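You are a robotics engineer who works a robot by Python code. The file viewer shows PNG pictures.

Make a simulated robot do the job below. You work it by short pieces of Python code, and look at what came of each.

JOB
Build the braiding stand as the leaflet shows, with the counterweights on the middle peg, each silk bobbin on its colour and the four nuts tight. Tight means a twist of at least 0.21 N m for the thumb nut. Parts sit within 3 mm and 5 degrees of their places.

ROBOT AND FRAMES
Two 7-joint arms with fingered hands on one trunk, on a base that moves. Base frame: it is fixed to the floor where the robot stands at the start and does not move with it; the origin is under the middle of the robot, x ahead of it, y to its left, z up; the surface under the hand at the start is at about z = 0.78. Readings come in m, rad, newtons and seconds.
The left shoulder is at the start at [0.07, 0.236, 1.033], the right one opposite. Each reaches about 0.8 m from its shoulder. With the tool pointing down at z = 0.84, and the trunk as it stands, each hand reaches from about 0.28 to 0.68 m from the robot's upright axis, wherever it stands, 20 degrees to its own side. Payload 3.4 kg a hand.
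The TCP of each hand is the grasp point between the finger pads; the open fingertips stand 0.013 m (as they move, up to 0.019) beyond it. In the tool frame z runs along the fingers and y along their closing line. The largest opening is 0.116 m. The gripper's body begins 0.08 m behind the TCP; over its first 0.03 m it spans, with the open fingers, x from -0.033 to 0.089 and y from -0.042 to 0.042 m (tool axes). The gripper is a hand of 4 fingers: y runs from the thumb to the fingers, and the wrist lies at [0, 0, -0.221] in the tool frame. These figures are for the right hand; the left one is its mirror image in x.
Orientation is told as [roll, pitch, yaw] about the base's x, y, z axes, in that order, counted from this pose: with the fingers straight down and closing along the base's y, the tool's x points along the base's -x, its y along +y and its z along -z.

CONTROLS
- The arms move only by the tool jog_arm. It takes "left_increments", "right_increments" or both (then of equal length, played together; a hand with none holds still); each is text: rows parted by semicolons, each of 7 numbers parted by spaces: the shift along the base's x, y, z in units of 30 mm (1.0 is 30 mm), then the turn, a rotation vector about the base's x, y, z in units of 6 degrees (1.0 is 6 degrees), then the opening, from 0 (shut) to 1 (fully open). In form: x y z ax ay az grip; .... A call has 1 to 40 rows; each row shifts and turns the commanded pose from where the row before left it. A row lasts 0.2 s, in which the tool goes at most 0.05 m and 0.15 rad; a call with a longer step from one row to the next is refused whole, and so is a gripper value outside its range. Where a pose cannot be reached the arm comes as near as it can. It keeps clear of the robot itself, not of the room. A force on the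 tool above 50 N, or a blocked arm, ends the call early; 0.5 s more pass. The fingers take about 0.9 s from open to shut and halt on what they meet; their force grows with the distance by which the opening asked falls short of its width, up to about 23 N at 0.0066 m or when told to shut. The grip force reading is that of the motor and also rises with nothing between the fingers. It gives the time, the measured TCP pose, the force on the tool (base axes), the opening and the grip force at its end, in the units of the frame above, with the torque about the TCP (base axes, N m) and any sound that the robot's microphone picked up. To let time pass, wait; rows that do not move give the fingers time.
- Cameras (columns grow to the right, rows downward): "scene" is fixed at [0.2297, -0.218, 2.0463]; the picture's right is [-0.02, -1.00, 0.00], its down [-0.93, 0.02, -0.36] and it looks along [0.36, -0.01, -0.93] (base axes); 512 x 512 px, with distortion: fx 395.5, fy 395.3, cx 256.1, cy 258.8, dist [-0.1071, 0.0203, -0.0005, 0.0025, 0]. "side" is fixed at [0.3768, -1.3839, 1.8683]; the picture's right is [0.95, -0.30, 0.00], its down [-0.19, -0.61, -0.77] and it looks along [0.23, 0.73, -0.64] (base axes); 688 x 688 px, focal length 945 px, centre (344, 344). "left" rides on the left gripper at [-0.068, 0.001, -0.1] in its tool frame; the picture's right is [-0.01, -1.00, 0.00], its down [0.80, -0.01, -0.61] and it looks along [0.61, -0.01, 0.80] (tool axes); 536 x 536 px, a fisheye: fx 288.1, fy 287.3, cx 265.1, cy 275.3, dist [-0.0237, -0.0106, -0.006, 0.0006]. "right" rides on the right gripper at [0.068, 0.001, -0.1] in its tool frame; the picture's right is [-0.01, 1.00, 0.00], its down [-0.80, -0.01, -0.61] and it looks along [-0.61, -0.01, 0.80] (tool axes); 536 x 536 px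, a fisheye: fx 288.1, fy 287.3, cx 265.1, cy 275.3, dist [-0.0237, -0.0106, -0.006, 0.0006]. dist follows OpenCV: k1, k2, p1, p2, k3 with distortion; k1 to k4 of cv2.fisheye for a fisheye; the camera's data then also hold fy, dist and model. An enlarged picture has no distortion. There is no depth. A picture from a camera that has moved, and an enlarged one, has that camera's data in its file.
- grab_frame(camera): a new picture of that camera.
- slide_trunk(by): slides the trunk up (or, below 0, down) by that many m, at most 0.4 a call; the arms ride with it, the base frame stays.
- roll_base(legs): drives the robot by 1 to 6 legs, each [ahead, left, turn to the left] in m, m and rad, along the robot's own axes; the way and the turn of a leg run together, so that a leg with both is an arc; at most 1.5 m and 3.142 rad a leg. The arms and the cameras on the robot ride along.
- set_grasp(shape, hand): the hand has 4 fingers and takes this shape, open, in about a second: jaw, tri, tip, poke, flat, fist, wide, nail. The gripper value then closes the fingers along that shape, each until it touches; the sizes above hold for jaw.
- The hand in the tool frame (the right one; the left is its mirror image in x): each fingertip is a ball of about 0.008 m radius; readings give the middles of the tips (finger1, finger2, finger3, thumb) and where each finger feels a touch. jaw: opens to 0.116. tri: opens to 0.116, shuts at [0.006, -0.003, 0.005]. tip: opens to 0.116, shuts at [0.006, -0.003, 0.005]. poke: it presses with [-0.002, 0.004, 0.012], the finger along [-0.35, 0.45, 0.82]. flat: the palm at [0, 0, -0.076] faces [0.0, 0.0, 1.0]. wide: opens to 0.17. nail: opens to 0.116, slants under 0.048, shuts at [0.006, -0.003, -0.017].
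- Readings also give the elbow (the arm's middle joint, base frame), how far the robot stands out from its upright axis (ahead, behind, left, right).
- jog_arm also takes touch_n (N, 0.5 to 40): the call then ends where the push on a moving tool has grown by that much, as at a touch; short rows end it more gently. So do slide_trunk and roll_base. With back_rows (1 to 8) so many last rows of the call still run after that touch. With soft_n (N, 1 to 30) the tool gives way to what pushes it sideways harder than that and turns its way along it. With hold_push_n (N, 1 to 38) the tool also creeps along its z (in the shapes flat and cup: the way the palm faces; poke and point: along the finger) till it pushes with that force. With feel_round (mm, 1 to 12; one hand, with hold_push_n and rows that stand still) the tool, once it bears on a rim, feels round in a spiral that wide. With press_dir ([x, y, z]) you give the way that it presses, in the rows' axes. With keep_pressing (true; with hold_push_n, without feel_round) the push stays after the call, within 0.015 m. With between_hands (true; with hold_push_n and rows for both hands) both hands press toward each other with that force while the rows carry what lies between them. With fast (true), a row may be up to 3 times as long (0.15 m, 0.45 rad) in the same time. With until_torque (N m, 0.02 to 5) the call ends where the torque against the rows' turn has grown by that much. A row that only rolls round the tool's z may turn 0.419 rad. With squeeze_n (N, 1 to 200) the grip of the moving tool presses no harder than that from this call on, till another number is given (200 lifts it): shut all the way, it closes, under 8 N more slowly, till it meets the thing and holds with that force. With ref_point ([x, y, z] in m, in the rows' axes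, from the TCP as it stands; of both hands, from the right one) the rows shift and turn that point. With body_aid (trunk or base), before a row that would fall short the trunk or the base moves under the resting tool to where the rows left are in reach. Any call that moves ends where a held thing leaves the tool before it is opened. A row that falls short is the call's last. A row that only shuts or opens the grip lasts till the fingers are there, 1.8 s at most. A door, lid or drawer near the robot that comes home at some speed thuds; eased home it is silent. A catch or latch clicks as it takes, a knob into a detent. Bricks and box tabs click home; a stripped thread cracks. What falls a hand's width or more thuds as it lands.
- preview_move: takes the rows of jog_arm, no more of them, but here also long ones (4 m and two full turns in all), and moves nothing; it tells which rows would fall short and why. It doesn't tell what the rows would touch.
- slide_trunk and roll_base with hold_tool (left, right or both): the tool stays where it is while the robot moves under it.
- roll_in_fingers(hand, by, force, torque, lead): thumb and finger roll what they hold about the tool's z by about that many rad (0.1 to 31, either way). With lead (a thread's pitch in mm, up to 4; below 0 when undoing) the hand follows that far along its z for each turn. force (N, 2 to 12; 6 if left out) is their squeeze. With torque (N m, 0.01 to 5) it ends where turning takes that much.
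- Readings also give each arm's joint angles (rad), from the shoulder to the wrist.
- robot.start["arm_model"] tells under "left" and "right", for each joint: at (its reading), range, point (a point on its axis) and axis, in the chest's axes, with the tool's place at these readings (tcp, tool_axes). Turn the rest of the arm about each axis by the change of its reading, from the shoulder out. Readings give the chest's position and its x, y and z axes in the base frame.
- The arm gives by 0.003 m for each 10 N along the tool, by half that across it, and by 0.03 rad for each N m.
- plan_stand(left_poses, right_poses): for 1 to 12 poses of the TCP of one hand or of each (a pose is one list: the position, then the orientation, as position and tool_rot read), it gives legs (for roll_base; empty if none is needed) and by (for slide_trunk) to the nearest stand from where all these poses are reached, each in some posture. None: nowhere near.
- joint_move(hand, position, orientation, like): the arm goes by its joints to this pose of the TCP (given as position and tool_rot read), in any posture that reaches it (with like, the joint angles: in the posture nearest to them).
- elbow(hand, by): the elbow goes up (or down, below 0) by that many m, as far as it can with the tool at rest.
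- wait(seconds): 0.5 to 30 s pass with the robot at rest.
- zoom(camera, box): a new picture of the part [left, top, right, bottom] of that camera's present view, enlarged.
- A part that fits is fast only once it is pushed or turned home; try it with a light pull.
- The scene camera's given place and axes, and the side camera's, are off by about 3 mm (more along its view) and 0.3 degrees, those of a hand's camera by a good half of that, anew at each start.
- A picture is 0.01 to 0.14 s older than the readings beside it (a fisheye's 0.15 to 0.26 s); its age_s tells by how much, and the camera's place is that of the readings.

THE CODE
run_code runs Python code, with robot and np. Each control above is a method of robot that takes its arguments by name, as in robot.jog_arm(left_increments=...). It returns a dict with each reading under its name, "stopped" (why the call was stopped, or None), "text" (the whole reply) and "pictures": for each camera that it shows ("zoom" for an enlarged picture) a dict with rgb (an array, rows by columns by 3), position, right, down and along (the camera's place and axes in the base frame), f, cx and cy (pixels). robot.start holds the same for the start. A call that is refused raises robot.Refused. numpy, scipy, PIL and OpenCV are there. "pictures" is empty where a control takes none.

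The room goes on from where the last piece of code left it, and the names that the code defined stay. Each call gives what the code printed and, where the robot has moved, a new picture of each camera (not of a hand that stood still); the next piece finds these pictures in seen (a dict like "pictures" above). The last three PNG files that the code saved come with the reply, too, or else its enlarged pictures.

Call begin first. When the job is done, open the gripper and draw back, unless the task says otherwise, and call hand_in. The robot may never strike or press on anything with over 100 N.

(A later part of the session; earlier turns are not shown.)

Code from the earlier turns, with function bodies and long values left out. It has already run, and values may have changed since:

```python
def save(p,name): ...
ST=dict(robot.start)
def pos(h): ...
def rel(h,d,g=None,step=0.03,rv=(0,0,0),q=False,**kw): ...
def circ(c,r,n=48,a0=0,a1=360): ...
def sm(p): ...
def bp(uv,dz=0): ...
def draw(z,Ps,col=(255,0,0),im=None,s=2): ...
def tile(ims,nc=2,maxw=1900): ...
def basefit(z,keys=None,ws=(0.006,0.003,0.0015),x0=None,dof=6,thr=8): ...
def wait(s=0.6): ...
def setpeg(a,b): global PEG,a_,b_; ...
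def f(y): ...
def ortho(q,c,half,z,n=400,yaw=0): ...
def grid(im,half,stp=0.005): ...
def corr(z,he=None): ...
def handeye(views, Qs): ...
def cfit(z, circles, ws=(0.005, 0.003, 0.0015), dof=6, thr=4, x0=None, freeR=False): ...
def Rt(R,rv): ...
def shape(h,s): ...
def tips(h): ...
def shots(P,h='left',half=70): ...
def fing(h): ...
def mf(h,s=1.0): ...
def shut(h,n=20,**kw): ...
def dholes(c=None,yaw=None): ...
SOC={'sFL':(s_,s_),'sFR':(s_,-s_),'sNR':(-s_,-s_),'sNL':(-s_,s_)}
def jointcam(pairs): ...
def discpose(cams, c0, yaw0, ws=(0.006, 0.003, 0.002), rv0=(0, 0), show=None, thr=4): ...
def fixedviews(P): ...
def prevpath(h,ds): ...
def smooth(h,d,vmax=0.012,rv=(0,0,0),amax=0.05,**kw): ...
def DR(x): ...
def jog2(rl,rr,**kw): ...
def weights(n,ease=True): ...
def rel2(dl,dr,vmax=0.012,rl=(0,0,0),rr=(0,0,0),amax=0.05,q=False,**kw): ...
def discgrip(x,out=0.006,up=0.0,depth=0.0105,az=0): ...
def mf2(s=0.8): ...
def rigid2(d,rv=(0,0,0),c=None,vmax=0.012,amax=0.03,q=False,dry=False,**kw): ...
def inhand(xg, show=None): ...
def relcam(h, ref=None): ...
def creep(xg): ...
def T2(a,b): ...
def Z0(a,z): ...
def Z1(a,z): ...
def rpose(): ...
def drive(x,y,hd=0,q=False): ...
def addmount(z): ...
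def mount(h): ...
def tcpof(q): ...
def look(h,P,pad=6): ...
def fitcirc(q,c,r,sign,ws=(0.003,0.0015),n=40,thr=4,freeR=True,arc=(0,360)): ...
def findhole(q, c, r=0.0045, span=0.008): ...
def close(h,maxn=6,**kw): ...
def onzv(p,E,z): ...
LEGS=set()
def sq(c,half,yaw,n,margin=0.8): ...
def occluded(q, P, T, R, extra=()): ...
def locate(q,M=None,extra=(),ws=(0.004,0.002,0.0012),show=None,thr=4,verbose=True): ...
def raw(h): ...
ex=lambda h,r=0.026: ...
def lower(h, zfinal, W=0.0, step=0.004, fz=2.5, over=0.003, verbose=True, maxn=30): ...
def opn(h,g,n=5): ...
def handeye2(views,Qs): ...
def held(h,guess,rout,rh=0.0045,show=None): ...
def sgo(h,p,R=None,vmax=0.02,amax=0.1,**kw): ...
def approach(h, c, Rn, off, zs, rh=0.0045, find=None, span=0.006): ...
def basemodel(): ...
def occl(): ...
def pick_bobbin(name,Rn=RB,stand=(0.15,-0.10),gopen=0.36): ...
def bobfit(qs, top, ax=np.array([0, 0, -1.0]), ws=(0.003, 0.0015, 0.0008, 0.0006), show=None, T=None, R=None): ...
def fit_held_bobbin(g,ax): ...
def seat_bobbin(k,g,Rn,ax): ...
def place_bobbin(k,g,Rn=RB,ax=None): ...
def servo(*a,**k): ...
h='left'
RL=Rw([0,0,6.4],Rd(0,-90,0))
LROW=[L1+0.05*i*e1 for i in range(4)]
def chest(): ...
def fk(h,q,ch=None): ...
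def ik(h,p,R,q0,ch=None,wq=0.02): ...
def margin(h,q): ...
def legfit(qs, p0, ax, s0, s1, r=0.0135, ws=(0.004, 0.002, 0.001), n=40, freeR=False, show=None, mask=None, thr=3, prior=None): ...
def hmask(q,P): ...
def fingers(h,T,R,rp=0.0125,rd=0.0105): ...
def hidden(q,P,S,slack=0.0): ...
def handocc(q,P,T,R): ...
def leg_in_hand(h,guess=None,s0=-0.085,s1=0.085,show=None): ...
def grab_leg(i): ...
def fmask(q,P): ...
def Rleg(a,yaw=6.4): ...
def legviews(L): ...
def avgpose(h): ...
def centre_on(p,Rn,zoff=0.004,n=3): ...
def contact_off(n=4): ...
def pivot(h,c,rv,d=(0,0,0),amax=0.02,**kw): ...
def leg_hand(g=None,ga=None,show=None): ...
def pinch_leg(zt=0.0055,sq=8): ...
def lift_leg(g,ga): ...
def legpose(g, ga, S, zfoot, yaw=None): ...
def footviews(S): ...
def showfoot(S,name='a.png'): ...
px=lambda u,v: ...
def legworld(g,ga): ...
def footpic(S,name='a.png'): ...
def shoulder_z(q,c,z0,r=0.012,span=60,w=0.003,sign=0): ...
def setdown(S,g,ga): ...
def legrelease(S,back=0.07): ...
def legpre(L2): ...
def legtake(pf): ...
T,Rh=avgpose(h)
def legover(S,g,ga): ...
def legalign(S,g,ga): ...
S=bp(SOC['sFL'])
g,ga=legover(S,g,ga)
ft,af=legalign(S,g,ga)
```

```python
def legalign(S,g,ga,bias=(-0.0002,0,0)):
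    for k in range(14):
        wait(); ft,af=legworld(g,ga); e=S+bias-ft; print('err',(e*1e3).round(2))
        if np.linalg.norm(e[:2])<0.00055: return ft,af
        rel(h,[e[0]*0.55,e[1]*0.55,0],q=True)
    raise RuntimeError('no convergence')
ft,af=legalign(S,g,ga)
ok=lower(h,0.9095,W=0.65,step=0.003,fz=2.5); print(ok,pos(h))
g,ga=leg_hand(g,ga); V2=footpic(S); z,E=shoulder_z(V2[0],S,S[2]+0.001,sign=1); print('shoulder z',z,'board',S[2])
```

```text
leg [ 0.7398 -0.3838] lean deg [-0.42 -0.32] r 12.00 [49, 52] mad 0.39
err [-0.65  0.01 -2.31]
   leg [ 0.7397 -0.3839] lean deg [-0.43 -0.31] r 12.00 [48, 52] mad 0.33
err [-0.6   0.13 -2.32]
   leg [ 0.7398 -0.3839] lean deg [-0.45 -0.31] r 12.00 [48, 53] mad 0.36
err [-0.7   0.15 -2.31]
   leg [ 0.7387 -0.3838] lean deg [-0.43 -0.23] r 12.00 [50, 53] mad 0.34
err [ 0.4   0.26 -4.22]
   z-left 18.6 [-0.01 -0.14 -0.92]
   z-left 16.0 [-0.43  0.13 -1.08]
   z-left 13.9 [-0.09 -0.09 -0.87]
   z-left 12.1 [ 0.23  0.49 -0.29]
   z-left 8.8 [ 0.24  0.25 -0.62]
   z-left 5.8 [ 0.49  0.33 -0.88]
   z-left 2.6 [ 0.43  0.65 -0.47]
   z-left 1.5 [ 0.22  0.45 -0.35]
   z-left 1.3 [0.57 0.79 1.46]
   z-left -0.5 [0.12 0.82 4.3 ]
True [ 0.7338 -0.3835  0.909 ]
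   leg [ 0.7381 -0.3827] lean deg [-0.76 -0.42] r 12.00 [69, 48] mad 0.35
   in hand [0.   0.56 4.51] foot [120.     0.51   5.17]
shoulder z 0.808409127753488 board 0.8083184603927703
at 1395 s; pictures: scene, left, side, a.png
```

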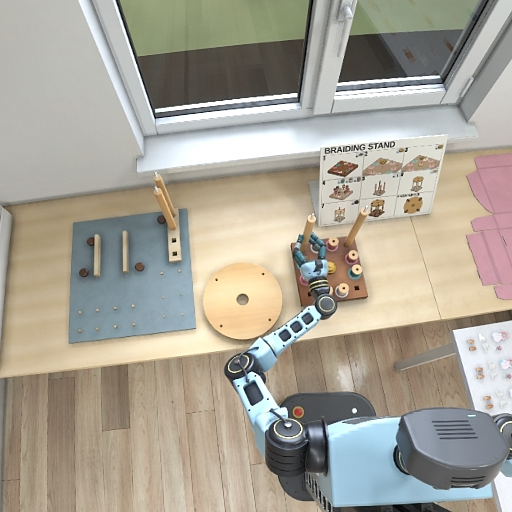

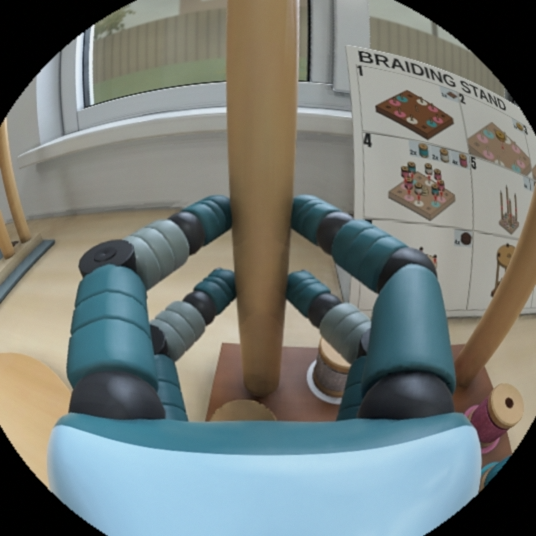

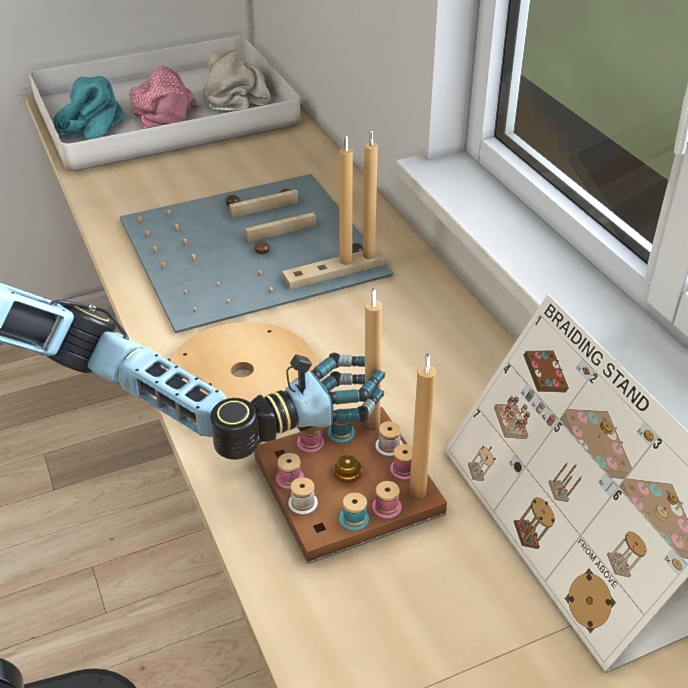

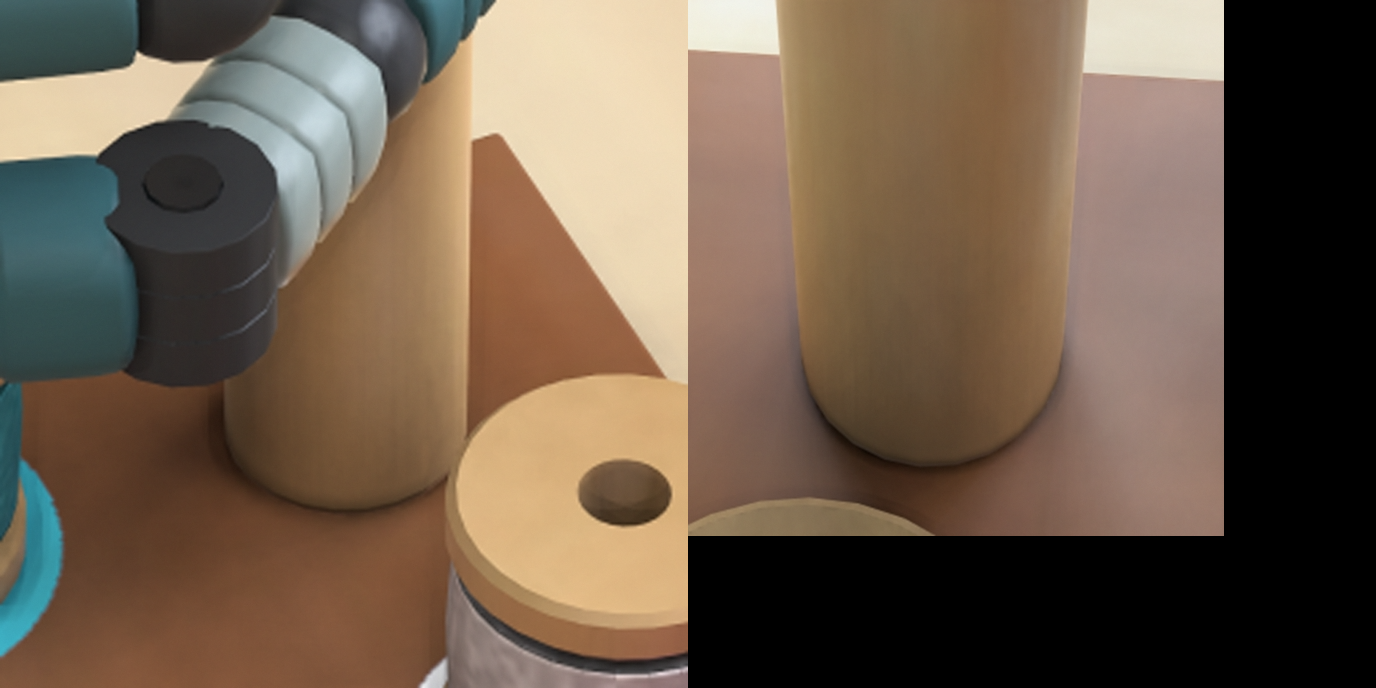

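```python
setdown(S,g,ga); legrelease(S,0.08); LEGS.add('sFL')
sgo(h,pos(h)+[0,0,0.03],RL)
drive(0.13,-0.15)
pf,af=legpre(LROW[2]-[0.0015,0,0]); print(ST['left_joint angles'])
g,ga=legtake(pf)
save(raw(h)['rgb'],'a.png')
```

```text
leg [ 0.7385 -0.3835] lean deg [-0.83 -0.51] r 12.00 [50, 53] mad 0.39
  err at grip [  1.35   0.25 -80.73]
   leg [ 0.7392 -0.3837] lean deg [-0.41 -0.32] r 12.00 [48, 52] mad 0.36
  err at grip [  0.86   0.48 -80.42]
  down [ 0.7353 -0.3834  0.9087] [0.51 0.82 4.01]
L t 1404.8 p [ 0.6534 -0.3979  0.9064] rot [ 152.5  -89.6 -142.3] F [0.4, 0.1, 0.3] M [0.01, 0.0, 0.0] gap 0.0483 gf 0.1  
   leg [ 0.7402 -0.3832] lean deg [0.09 0.01] r 12.00 [79, 79] mad 0.34
  leg off socket [-0.01 -0.06  0.  ]
L t 1406.4 p [ 0.656  -0.3984  0.9379] rot [-127.9  -90.   134.4] F [0.8, 0.4, -0.6] M [0.02, 0.02, 0.01] gap 0.0483 gf 0.0  
robot [ 0.1287 -0.1428  0.001 ] 
L t 1410.6 p [0.7649 0.0508 0.9256] rot [-157.2  -89.8  163.4] F [0.6, 0.1, 0.5] M [-0.02, 0.01, 0.0] gap 0.0483 gf 0.1  
L t 1411.4 p [0.7666 0.0521 0.909 ] rot [-156.2  -89.7  162.7] F [-0.2, 0.7, -0.2] M [0.0, 0.01, -0.02] gap 0.0483 gf 0.2  
   leg [0.8369 0.0606] lean deg [0.11 0.06] r 12.00 [75, 80] mad 0.17
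[0.593, 0.688, -1.063, 1.728, 2.354, 0.993, 0.106]
L t 1415.1 p [0.8309 0.0592 0.9073] rot [ 10.9 -89.7  -4.6] F [0.1, 0.5, 0.1] M [-0.01, -0.02, -0.01] gap 0.0483 gf 0.0  
   move [0.6 0.7 0.2] [-0.05 -0.26 -0.03]
   move [0.6 0.6 0.3] [-0.05 -0.27 -0.03]
   leg [0.8373 0.0604] lean deg [0.33 0.04] r 12.00 [85, 58] mad 0.34
   in hand [ 0.   -1.3   5.65] foot [120.    -1.38   5.75]
   leg [0.8384 0.0611] lean deg [ 0.14 -0.04] r 12.00 [82, 57] mad 0.26
   in hand [ 0.   -0.57  5.73] foot [120.    -0.59   6.15]
   leg [0.8372 0.0595] lean deg [ 0.18 -0.05] r 12.00 [85, 55] mad 0.26
   in hand [0.   0.29 4.84] foot [120.     0.25   5.2 ]
   tips [[-0.0189, 0.0196, 0.0049], [0.0192, 0.019, 0.0041], [0.0196, -0.015, 0.0051], [-0.0193, -0.0159, 0.0048]] touch [[-0.0195, 0.0141, 0.003], [0.018, 0.013, 0.0042], [0.0189, -0.0114, 0.0042], [-0.0178, -0.0107, 0.004]] gap 0.0179 gf 8.4
   contact ahead of tip centres (mm) [-1.  -0.2 -1.  -0.6] tips z [0.0049, 0.0041, 0.0051, 0.0048]
   leg [0.8362 0.0609] lean deg [-0.11  0.76] r 12.00 [67, 47] mad 0.30
   in hand [0.   1.6  3.97] foot [119.98  -0.31   4.71]
at 1424 s; pictures: scene, right, left, side, a.png
```

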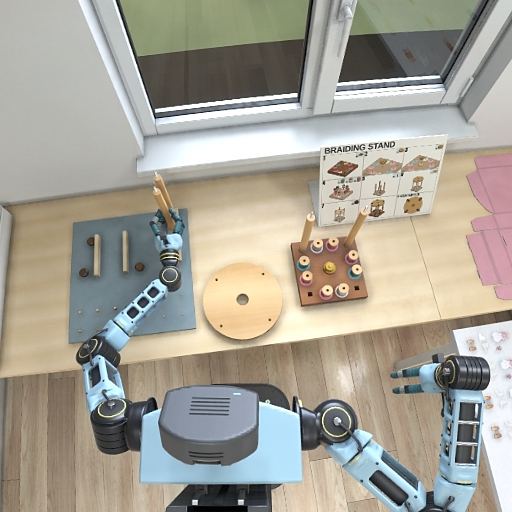

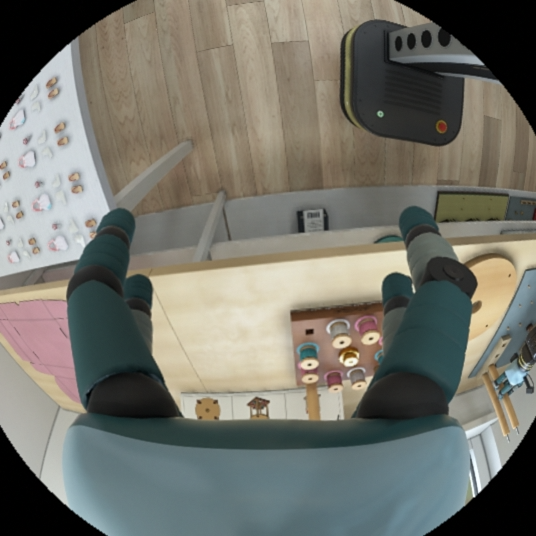

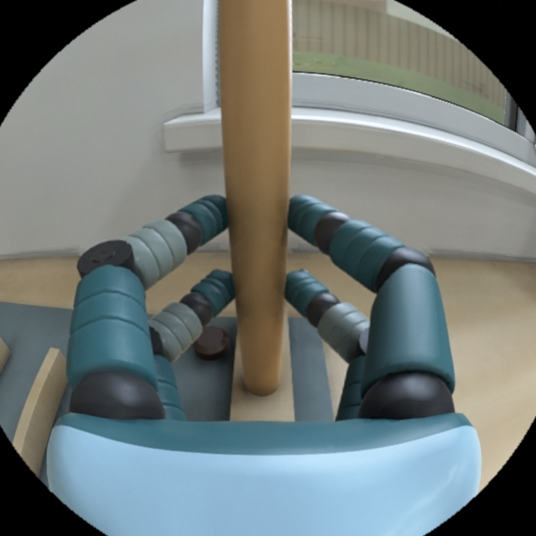

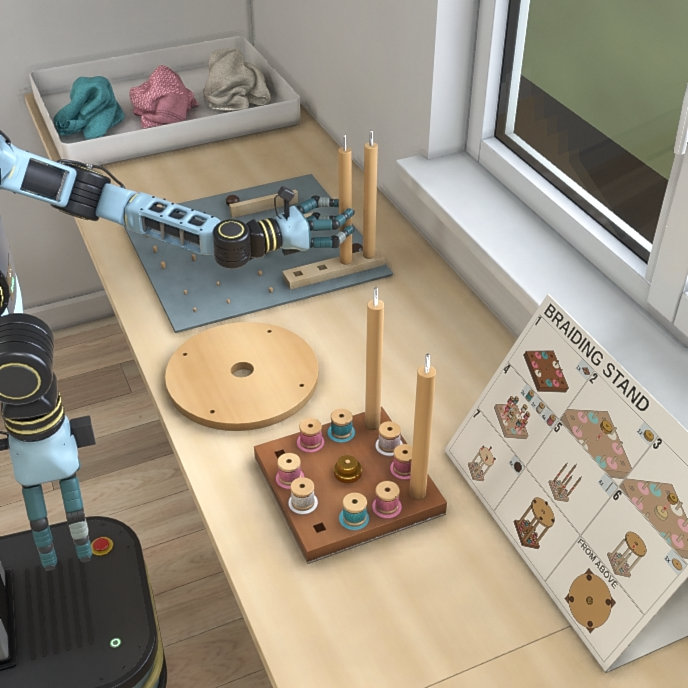

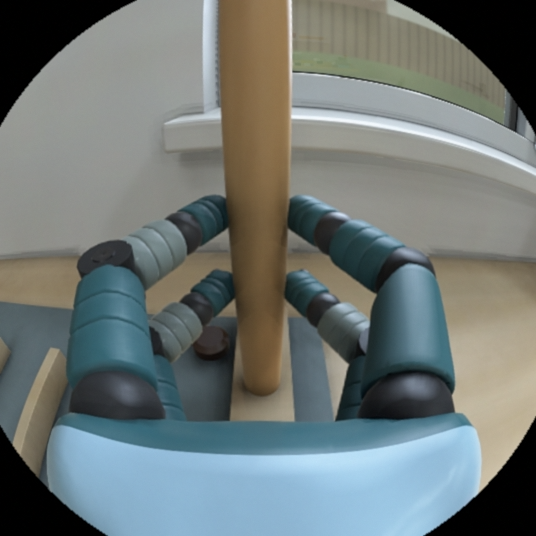

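```python
def legcarry(g,ga,key,stand,rely):
    lift_leg(g,ga); ft,af=legworld(g,ga); T,Rh=avgpose(h); gz=(Rh.T@(ft+af*0.12-T))[2]; print('by fixed',(Rh.T@(ft+af*0.12-T)*1e3).round(2),(Rh.T@(ft-T)*1e3).round(2)); assert 0.002<gz<0.007
    sgo(h,pos(h)+[-0.01,0,0.05],RL,vmax=0.008)
    rp=rpose(); sgo(h,np.array([rp[0]+0.635,rp[1]+rely,pos(h)[2]]),RL,vmax=0.012)
    wait(); g,ga=leg_hand(g,ga); assert 0.003<g[2]<0.006
    drive(stand[0]+0.02,-0.25); drive(*stand)
    S=bp(SOC[key]); print(S,pos(h))
    g,ga=legover(S,g,ga); ft,af=legalign(S,g,ga)
    return S,g,ga,ft
S,g,ga,ft=legcarry(g,ga,'sNR',(-0.03,-0.60),0.10)
V2=footpic(S)
```

```text
leg [0.8378 0.0629] lean deg [-0.99  0.96] r 12.00 [66, 52] mad 0.32
   in hand [0.   1.7  4.58] foot [119.96  -0.58   6.51]
   leg [0.8368 0.0631] lean deg [-0.67  1.1 ] r 12.00 [47, 60] mad 0.20
by fixed [-1.05  1.58  3.39] [118.92  -0.93   4.64]
L t 1430.5 p [0.8244 0.0614 0.9834] rot [ 50.9 -90.  -44.3] F [-0.3, 0.3, -1.4] M [0.02, 0.0, -0.03] gap 0.0178 gf 8.4  
L t 1433.8 p [ 0.7635 -0.0438  0.9847] rot [100.2 -89.8 -93.8] F [0.1, 0.2, -1.1] M [0.01, 0.01, -0.02] gap 0.0178 gf 7.7  
   leg [ 0.7668 -0.0426] lean deg [-0.68  0.72] r 12.00 [69, 49] mad 0.20
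   in hand [0.   1.75 4.17] foot [119.98  -0.13   5.33]
robot [-0.0073 -0.2482 -0.001 ] 
robot [-0.0344 -0.5939 -0.02  ] 
[ 0.602  -0.5551  0.8083] [ 0.6026 -0.5009  0.9856]
L t 1441.2 p [ 0.5973 -0.5577  0.9816] rot [ 59.9 -89.2 -53.6] F [0.7, -0.2, -0.8] M [-0.01, -0.03, -0.01] gap 0.0173 gf 8.3  
   leg [ 0.6026 -0.5569] lean deg [0.87 0.28] r 12.00 [62, 48] mad 0.35
   in hand [0.   1.29 4.02] foot [119.98  -0.83   3.02]
L t 1443.9 p [ 0.5994 -0.5583  0.9354] rot [ 96.7 -89.2 -90.5] F [0.7, -0.5, -1.4] M [0.02, 0.03, 0.02] gap 0.0167 gf 8.4  
   leg [ 0.6039 -0.5578] lean deg [0.51 0.31] r 12.00 [53, 56] mad 0.34
L t 1445.1 p [ 0.5973 -0.5562  0.9337] rot [ 128.3  -88.4 -122. ] F [0.3, -0.4, -0.3] M [0.0, -0.01, -0.03] gap 0.0167 gf 8.5  
   leg [ 0.6017 -0.5551] lean deg [-0.37 -0.27] r 12.00 [53, 55] mad 0.39
err [-0.7  -0.47 -5.38]
   leg [ 0.6007 -0.5551] lean deg [-0.38 -0.26] r 12.00 [52, 54] mad 0.33
err [ 0.25 -0.54 -5.98]
   leg [ 0.6007 -0.5551] lean deg [-0.37 -0.24] r 12.00 [51, 56] mad 0.42
err [ 0.27 -0.5  -5.28]
   leg [ 0.6018 -0.5549] lean deg [-0.49 -0.56] r 12.00 [52, 54] mad 0.35
err [-1.05 -1.3  -4.79]
   leg [ 0.6008 -0.5548] lean deg [-0.47 -0.58] r 12.00 [52, 55] mad 0.37
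err [ 0.04 -1.51 -5.09]
   leg [ 0.6008 -0.5558] lean deg [-0.53 -0.68] r 12.00 [52, 54] mad 0.43
err [-0.08 -0.7  -4.79]
   leg [ 0.5997 -0.5567] lean deg [-0.5 -0.7] r 12.00 [51, 55] mad 0.42
err [ 1.01  0.21 -4.8 ]
   leg [ 0.6007 -0.5568] lean deg [-0.48 -0.63] r 12.00 [52, 54] mad 0.36
err [ 0.09  0.45 -6.79]
at 1453 s; pictures: scene, right, left, side, a.png
```

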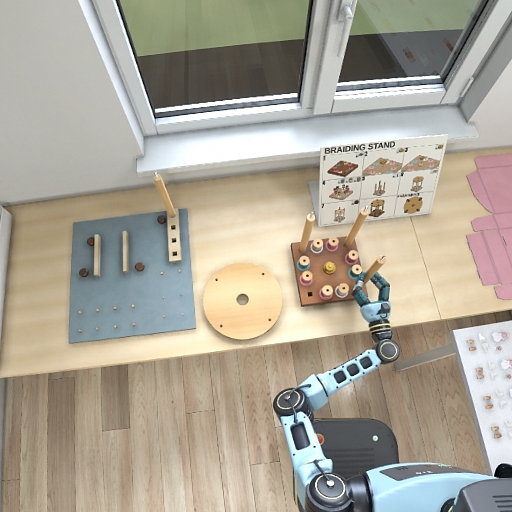

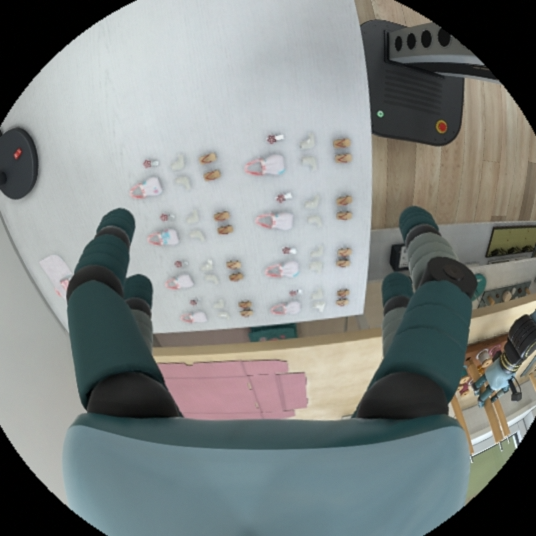

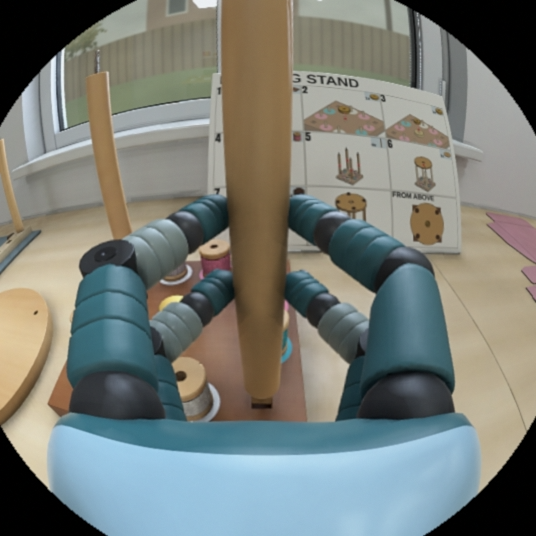

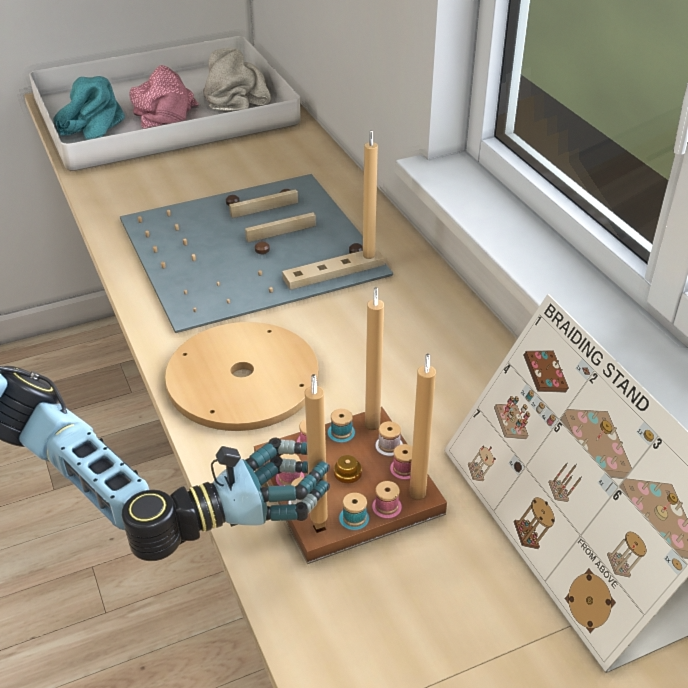

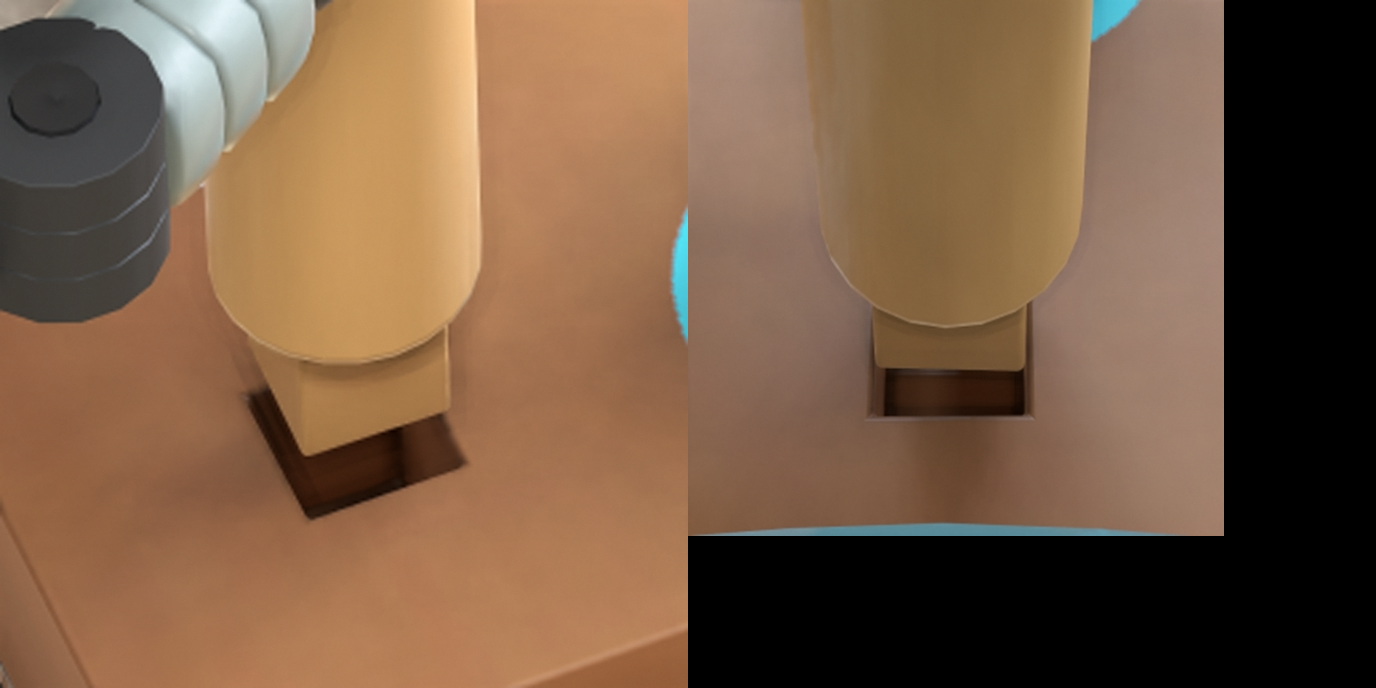

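```python
pivot(h,ft,[0,0,1.5],d=[0.0004,0,-0.001]); ft,af=legalign(S,g,ga,bias=(0.0002,-0.0003,0))
ok=lower(h,0.9095,W=0.65,step=0.003,fz=2.5); print(ok,pos(h))
g,ga=leg_hand(g,ga); V2=footpic(S); z,E=shoulder_z(V2[0],S,S[2]+0.001,sign=1); print('shoulder z',z,'board',S[2])
```

```text
L t 1454.0 p [ 0.5968 -0.5581  0.9322] rot [ 124.1  -88.4 -116.8] F [-0.3, 0.2, 0.0] M [0.01, 0.01, 0.0] gap 0.0166 gf 8.0  
   leg [ 0.6006 -0.5572] lean deg [-0.32 -0.72] r 12.00 [52, 54] mad 0.33
err [ 0.88  0.32 -4.18]
   leg [ 0.6003 -0.5573] lean deg [-0.47 -0.73] r 12.00 [51, 53] mad 0.36
err [ 0.85  0.46 -4.19]
   leg [ 0.6014 -0.5573] lean deg [-0.51 -0.68] r 12.00 [52, 53] mad 0.37
err [-0.25  0.55 -4.88]
   leg [ 0.6005 -0.5572] lean deg [-0.49 -0.67] r 12.00 [51, 53] mad 0.36
err [ 0.69  0.49 -3.19]
   leg [ 0.6015 -0.556 ] lean deg [-0.48 -0.69] r 12.00 [52, 52] mad 0.34
err [-0.34 -0.83 -5.59]
   leg [ 0.6015 -0.556 ] lean deg [-0.48 -0.68] r 12.00 [52, 51] mad 0.36
err [-0.36 -0.77 -5.59]
   leg [ 0.6016 -0.5573] lean deg [-0.67 -0.33] r 12.00 [52, 56] mad 0.39
err [-0.85  1.22 -3.98]
   leg [ 0.6016 -0.5563] lean deg [-0.65 -0.2 ] r 12.00 [51, 54] mad 0.34
err [-0.79  0.57 -4.98]
   leg [ 0.6016 -0.5563] lean deg [-0.65 -0.21] r 12.00 [51, 54] mad 0.33
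err [-0.78  0.55 -4.99]
   leg [ 0.5999 -0.5567] lean deg [-0.65 -0.23] r 12.00 [51, 53] mad 0.34
err [ 0.94  0.9  -3.79]
   leg [ 0.601  -0.5557] lean deg [-0.65 -0.21] r 12.00 [52, 54] mad 0.34
err [-0.18 -0.14 -5.38]
   z-left 19.1 [ 0.   -0.24 -1.07]
   z-left 17.1 [ 0.02  0.18 -0.62]
   z-left 13.8 [ 0.22 -0.2  -0.25]
   z-left 10.2 [-0.26 -0.15 -0.89]
   z-left 7.7 [-0.03 -0.07 -0.77]
   z-left 5.5 [-0.32 -0.02 -0.55]
   z-left 2.5 [-0.04 -0.01 -0.59]
   z-left 1.3 [ 0.25  0.68 -0.77]
   z-left 0.6 [-0.3   0.09  0.26]
   z-left 0.4 [ 0.21 -0.04  2.13]
True [ 0.5988 -0.5559  0.9099]
   leg [ 0.5996 -0.5553] lean deg [-0.15  0.06] r 12.00 [69, 49] mad 0.22
   in hand [0.   1.33 3.39] foot [119.95  -1.54   1.71]
shoulder z 0.8081925848339759 board 0.8083184603927703
at 1480 s; pictures: scene, left, side, a.png
```

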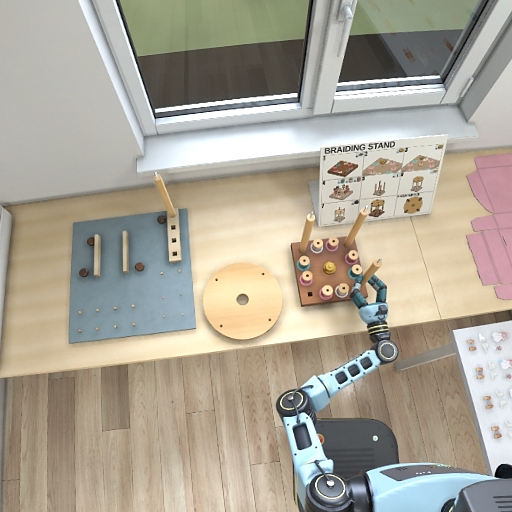

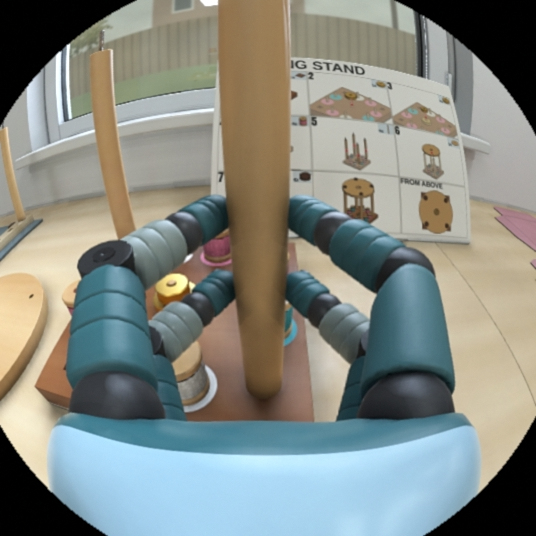

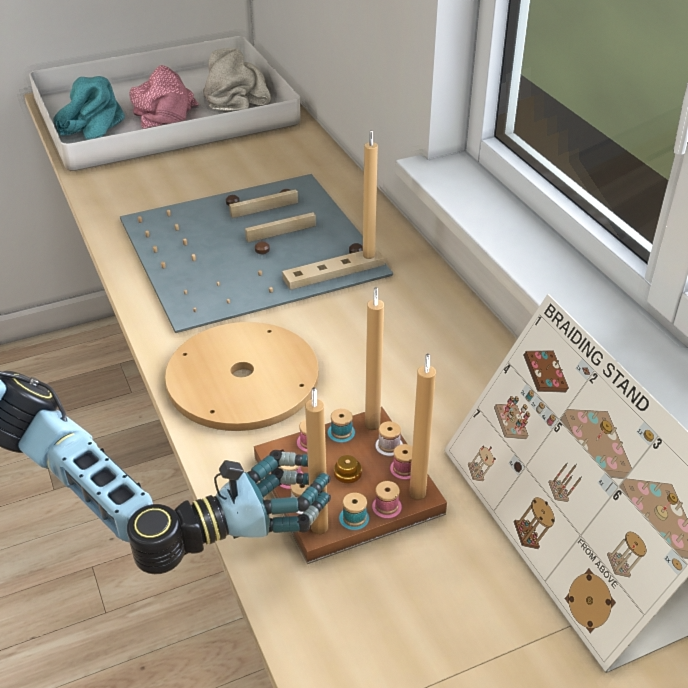

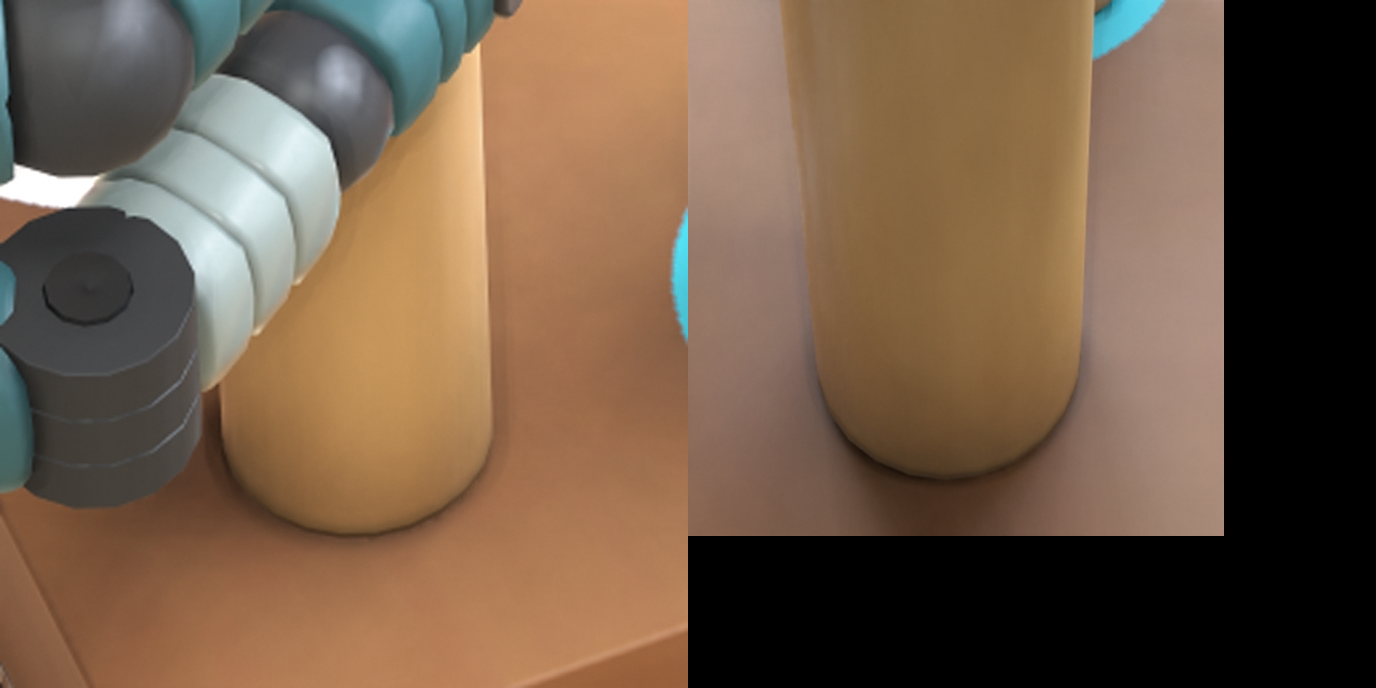

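```python
setdown(S,g,ga); legrelease(S,0.08); LEGS.add('sNR')
sgo(h,pos(h)+[0,0,0.03],RL)
drive(-0.02,-0.25); drive(0.18,-0.14)
pf,af=legpre(LROW[3]-[0.0012,0,0]); print(ST['left_joint angles'])
g,ga=legtake(pf)
save(raw(h)['rgb'],'a.png')
```

```text
leg [ 0.6013 -0.5556] lean deg [-0.5  -0.05] r 12.00 [51, 52] mad 0.35
  err at grip [  0.49   0.52 -81.67]
   leg [ 0.6013 -0.5556] lean deg [-0.51 -0.09] r 12.00 [51, 52] mad 0.36
  err at grip [  0.49   0.49 -81.67]
  down [ 0.5988 -0.5559  0.9099] [ 0.02 -0.14  2.63]
L t 1488.6 p [ 0.5179 -0.5662  0.9069] rot [ 125.2  -88.4 -117.7] F [0.3, 0.4, 1.0] M [0.01, 0.03, 0.03] gap 0.0483 gf 0.1  
   leg [ 0.6024 -0.5553] lean deg [0.05 0.04] r 12.00 [80, 80] mad 0.23
  leg off socket [ 0.42 -0.26  0.  ]
L t 1490.1 p [ 0.5167 -0.5651  0.939 ] rot [-16.5 -89.8  23.3] F [0.0, -0.3, -0.1] M [-0.03, 0.01, 0.0] gap 0.0483 gf 0.1  
robot [-0.0228 -0.2492 -0.001 ] 
robot [ 0.1749 -0.1445 -0.004 ] 
L t 1497.7 p [0.8157 0.0584 0.9293] rot [ -1.8 -89.8   8.3] F [-0.4, -0.3, 0.2] M [0.0, 0.01, -0.02] gap 0.0483 gf 0.1  
L t 1498.8 p [0.817  0.0591 0.9068] rot [-177.7  -89.8 -175.8] F [0.4, -0.1, -0.6] M [0.02, 0.0, 0.0] gap 0.0483 gf 0.0  
   leg [0.8859 0.0657] lean deg [0.1  0.06] r 12.00 [75, 80] mad 0.17
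[0.618, 0.695, -1.087, 1.702, 2.354, 0.988, 0.136]
L t 1502.3 p [0.8799 0.0648 0.9066] rot [ 179.6  -89.7 -173.2] F [0.6, 0.5, 0.3] M [-0.01, 0.02, 0.0] gap 0.0483 gf 0.1  
   move [ 1.3  0.  -0.6] [-0.04  0.28 -0.12]
   move [-1.   1.5  0.1] [-0.02  0.33 -0.15]
   leg [0.8854 0.0648] lean deg [ 0.19 -0.03] r 12.00 [84, 60] mad 0.25
   in hand [ 0.   -1.95  6.66] foot [120.    -1.84   5.59]
   leg [0.8862 0.0654] lean deg [ 0.31 -0.04] r 12.00 [88, 56] mad 0.24
   in hand [0.   0.44 4.81] foot [119.99   0.53   3.61]
   tips [[-0.0193, 0.0179, 0.005], [0.0188, 0.0179, 0.0053], [0.0184, -0.0172, 0.0038], [-0.0186, -0.0161, 0.0047]] touch [[-0.0192, 0.0128, 0.0035], [0.0191, 0.0131, 0.0043], [0.0192, -0.0107, 0.0029], [-0.0186, -0.0111, 0.0042]] gap 0.0183 gf 8.2
   contact ahead of tip centres (mm) [-1.  -1.6 -0.8 -0.5] tips z [0.005, 0.0053, 0.0038, 0.0047]
   leg [0.885  0.0659] lean deg [0.09 0.24] r 12.00 [70, 49] mad 0.27
   in hand [0.   0.82 3.57] foot [119.99   0.15   2.68]
   leg [0.8856 0.0654] lean deg [ 0.3  -0.04] r 12.00 [88, 58] mad 0.29
   in hand [0.   0.4  4.17] foot [119.99   0.48   2.98]
   leg [0.8845 0.0646] lean deg [ 0.32 -0.03] r 12.00 [86, 56] mad 0.24
   in hand [ 0.   -0.24  6.2 ] foot [119.99  -0.18   4.86]
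   tips [[-0.0193, 0.0171, 0.0048], [0.0198, 0.0171, 0.0051], [0.0192, -0.0182, 0.0042], [-0.0192, -0.0176, 0.0037]] touch [[-0.0186, 0.0105, 0.0052], [0.019, 0.0112, 0.0052], [0.0185, -0.0129, 0.0054], [-0.0193, -0.0131, 0.0047]] gap 0.0211 gf 7.7
   contact ahead of tip centres (mm) [ 0.6 -0.2  0.8  1.9] tips z [0.0048, 0.0051, 0.0042, 0.0037]
   leg [0.8845 0.0642] lean deg [ 0.18 -0.24] r 12.00 [68, 48] mad 0.25
   in hand [ 0.   -0.72  5.97] foot [119.99  -0.35   4.91]
   leg [0.8846 0.0644] lean deg [ 0.25 -0.06] r 12.00 [84, 60] mad 0.24
   in hand [ 0.   -0.29  6.15] foot [119.99  -0.19   4.96]
   leg [0.8847 0.0646] lean deg [ 0.29 -0.02] r 12.00 [84, 58] mad 0.24
   in hand [0.   0.59 5.23] foot [119.99   0.68   4.03]
   leg [0.8846 0.065 ] lean deg [0.3  0.02] r 12.00 [87, 58] mad 0.22
   in hand [ 0.   -0.06  4.2 ] foot [119.99   0.03   2.9 ]
   tips [[-0.0186, 0.018, 0.0044], [0.0193, 0.0178, 0.0051], [0.0192, -0.0163, 0.0042], [-0.0186, -0.0171, 0.0043]] touch [[-0.0193, 0.0134, 0.005], [0.0184, 0.0116, 0.0047], [0.0191, -0.012, 0.0023], [-0.019, -0.0109, 0.0038]] gap 0.0205 gf 7.6
   contact ahead of tip centres (mm) [ 0.3 -0.2 -1.4 -0.7] tips z [0.0044, 0.0051, 0.0042, 0.0043]
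   leg [0.8841 0.0655] lean deg [0.25 0.37] r 12.00 [68, 50] mad 0.28
   in hand [0.   0.46 3.8 ] foot [119.99  -0.3    2.47]
at 1529 s; pictures: scene, right, left, side, a.png
```

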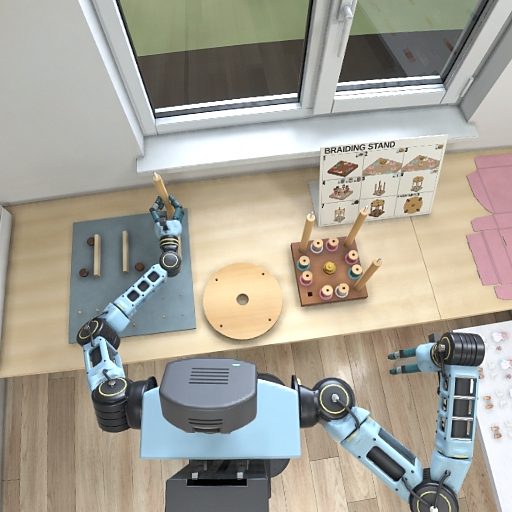

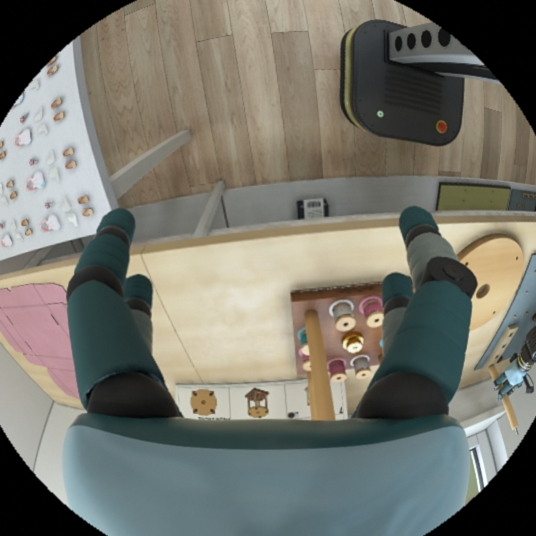

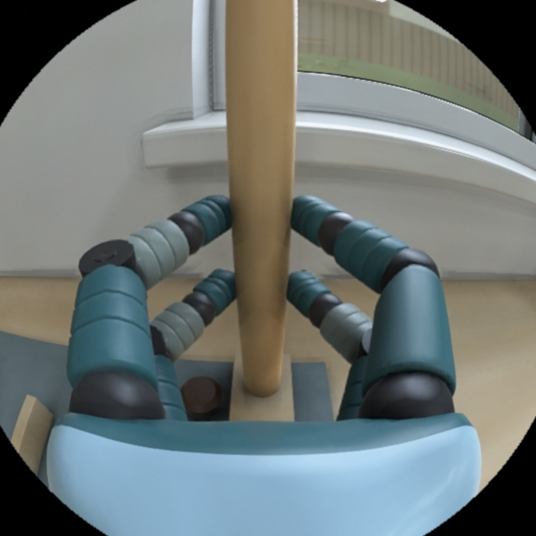

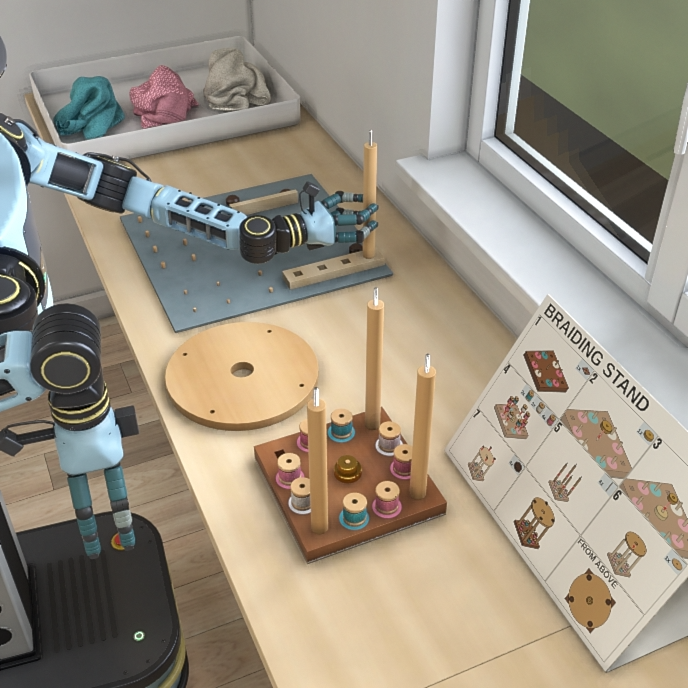

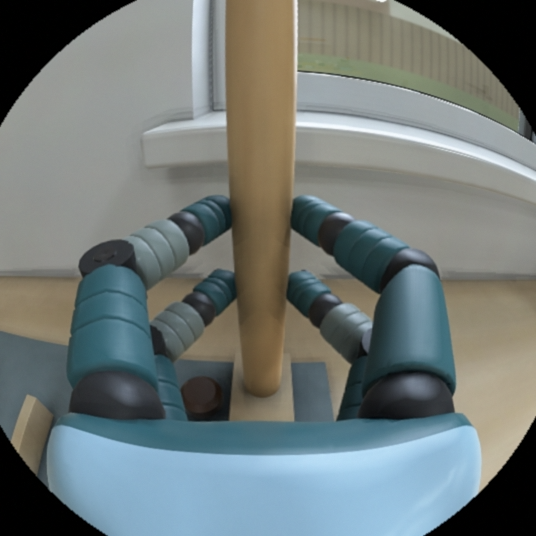

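```python
S,g,ga,ft=legcarry(g,ga,'sNL',(-0.05,-0.55),0.18)
V2=footpic(S)
```

```text
leg [0.8862 0.0663] lean deg [0.23 1.02] r 12.00 [68, 50] mad 0.33
   in hand [0.   0.3  3.92] foot [119.97  -1.65   2.37]
   leg [0.8859 0.0663] lean deg [0.38 1.09] r 12.00 [46, 56] mad 0.18
by fixed [-0.29  0.04  4.14] [119.68  -2.03   2.25]
L t 1535.9 p [0.8737 0.0654 0.9834] rot [ 169.   -89.8 -162.9] F [-0.9, 0.9, -1.0] M [-0.01, -0.03, 0.0] gap 0.0203 gf 8.0  
L t 1538.1 p [0.8081 0.0353 0.9845] rot [ 156.9  -89.9 -150.3] F [0.1, 0.4, -0.5] M [0.0, 0.01, -0.03] gap 0.0203 gf 7.9  
   leg [0.8105 0.0343] lean deg [1.31 1.49] r 12.00 [70, 49] mad 0.26
   in hand [0.   0.23 2.93] foot [119.92  -2.71  -0.21]
Traceback (most recent call last):
  File "code102", line 2, in <module>
    S,g,ga,ft=legcarry(g,ga,'sNL',(-0.05,-0.55),0.18)
              ~~~~~~~~^^^^^^^^^^^^^^^^^^^^^^^^^^^^^^^
  File "code99", line 6, in legcarry
    wait(); g,ga=leg_hand(g,ga); assert 0.003<g[2]<0.006
                                        ^^^^^^^^^^^^^^^^
AssertionError
at 1539 s; pictures: scene, left, side, 2731_zoom.png, 2739_zoom.png, 2741_zoom.png
```

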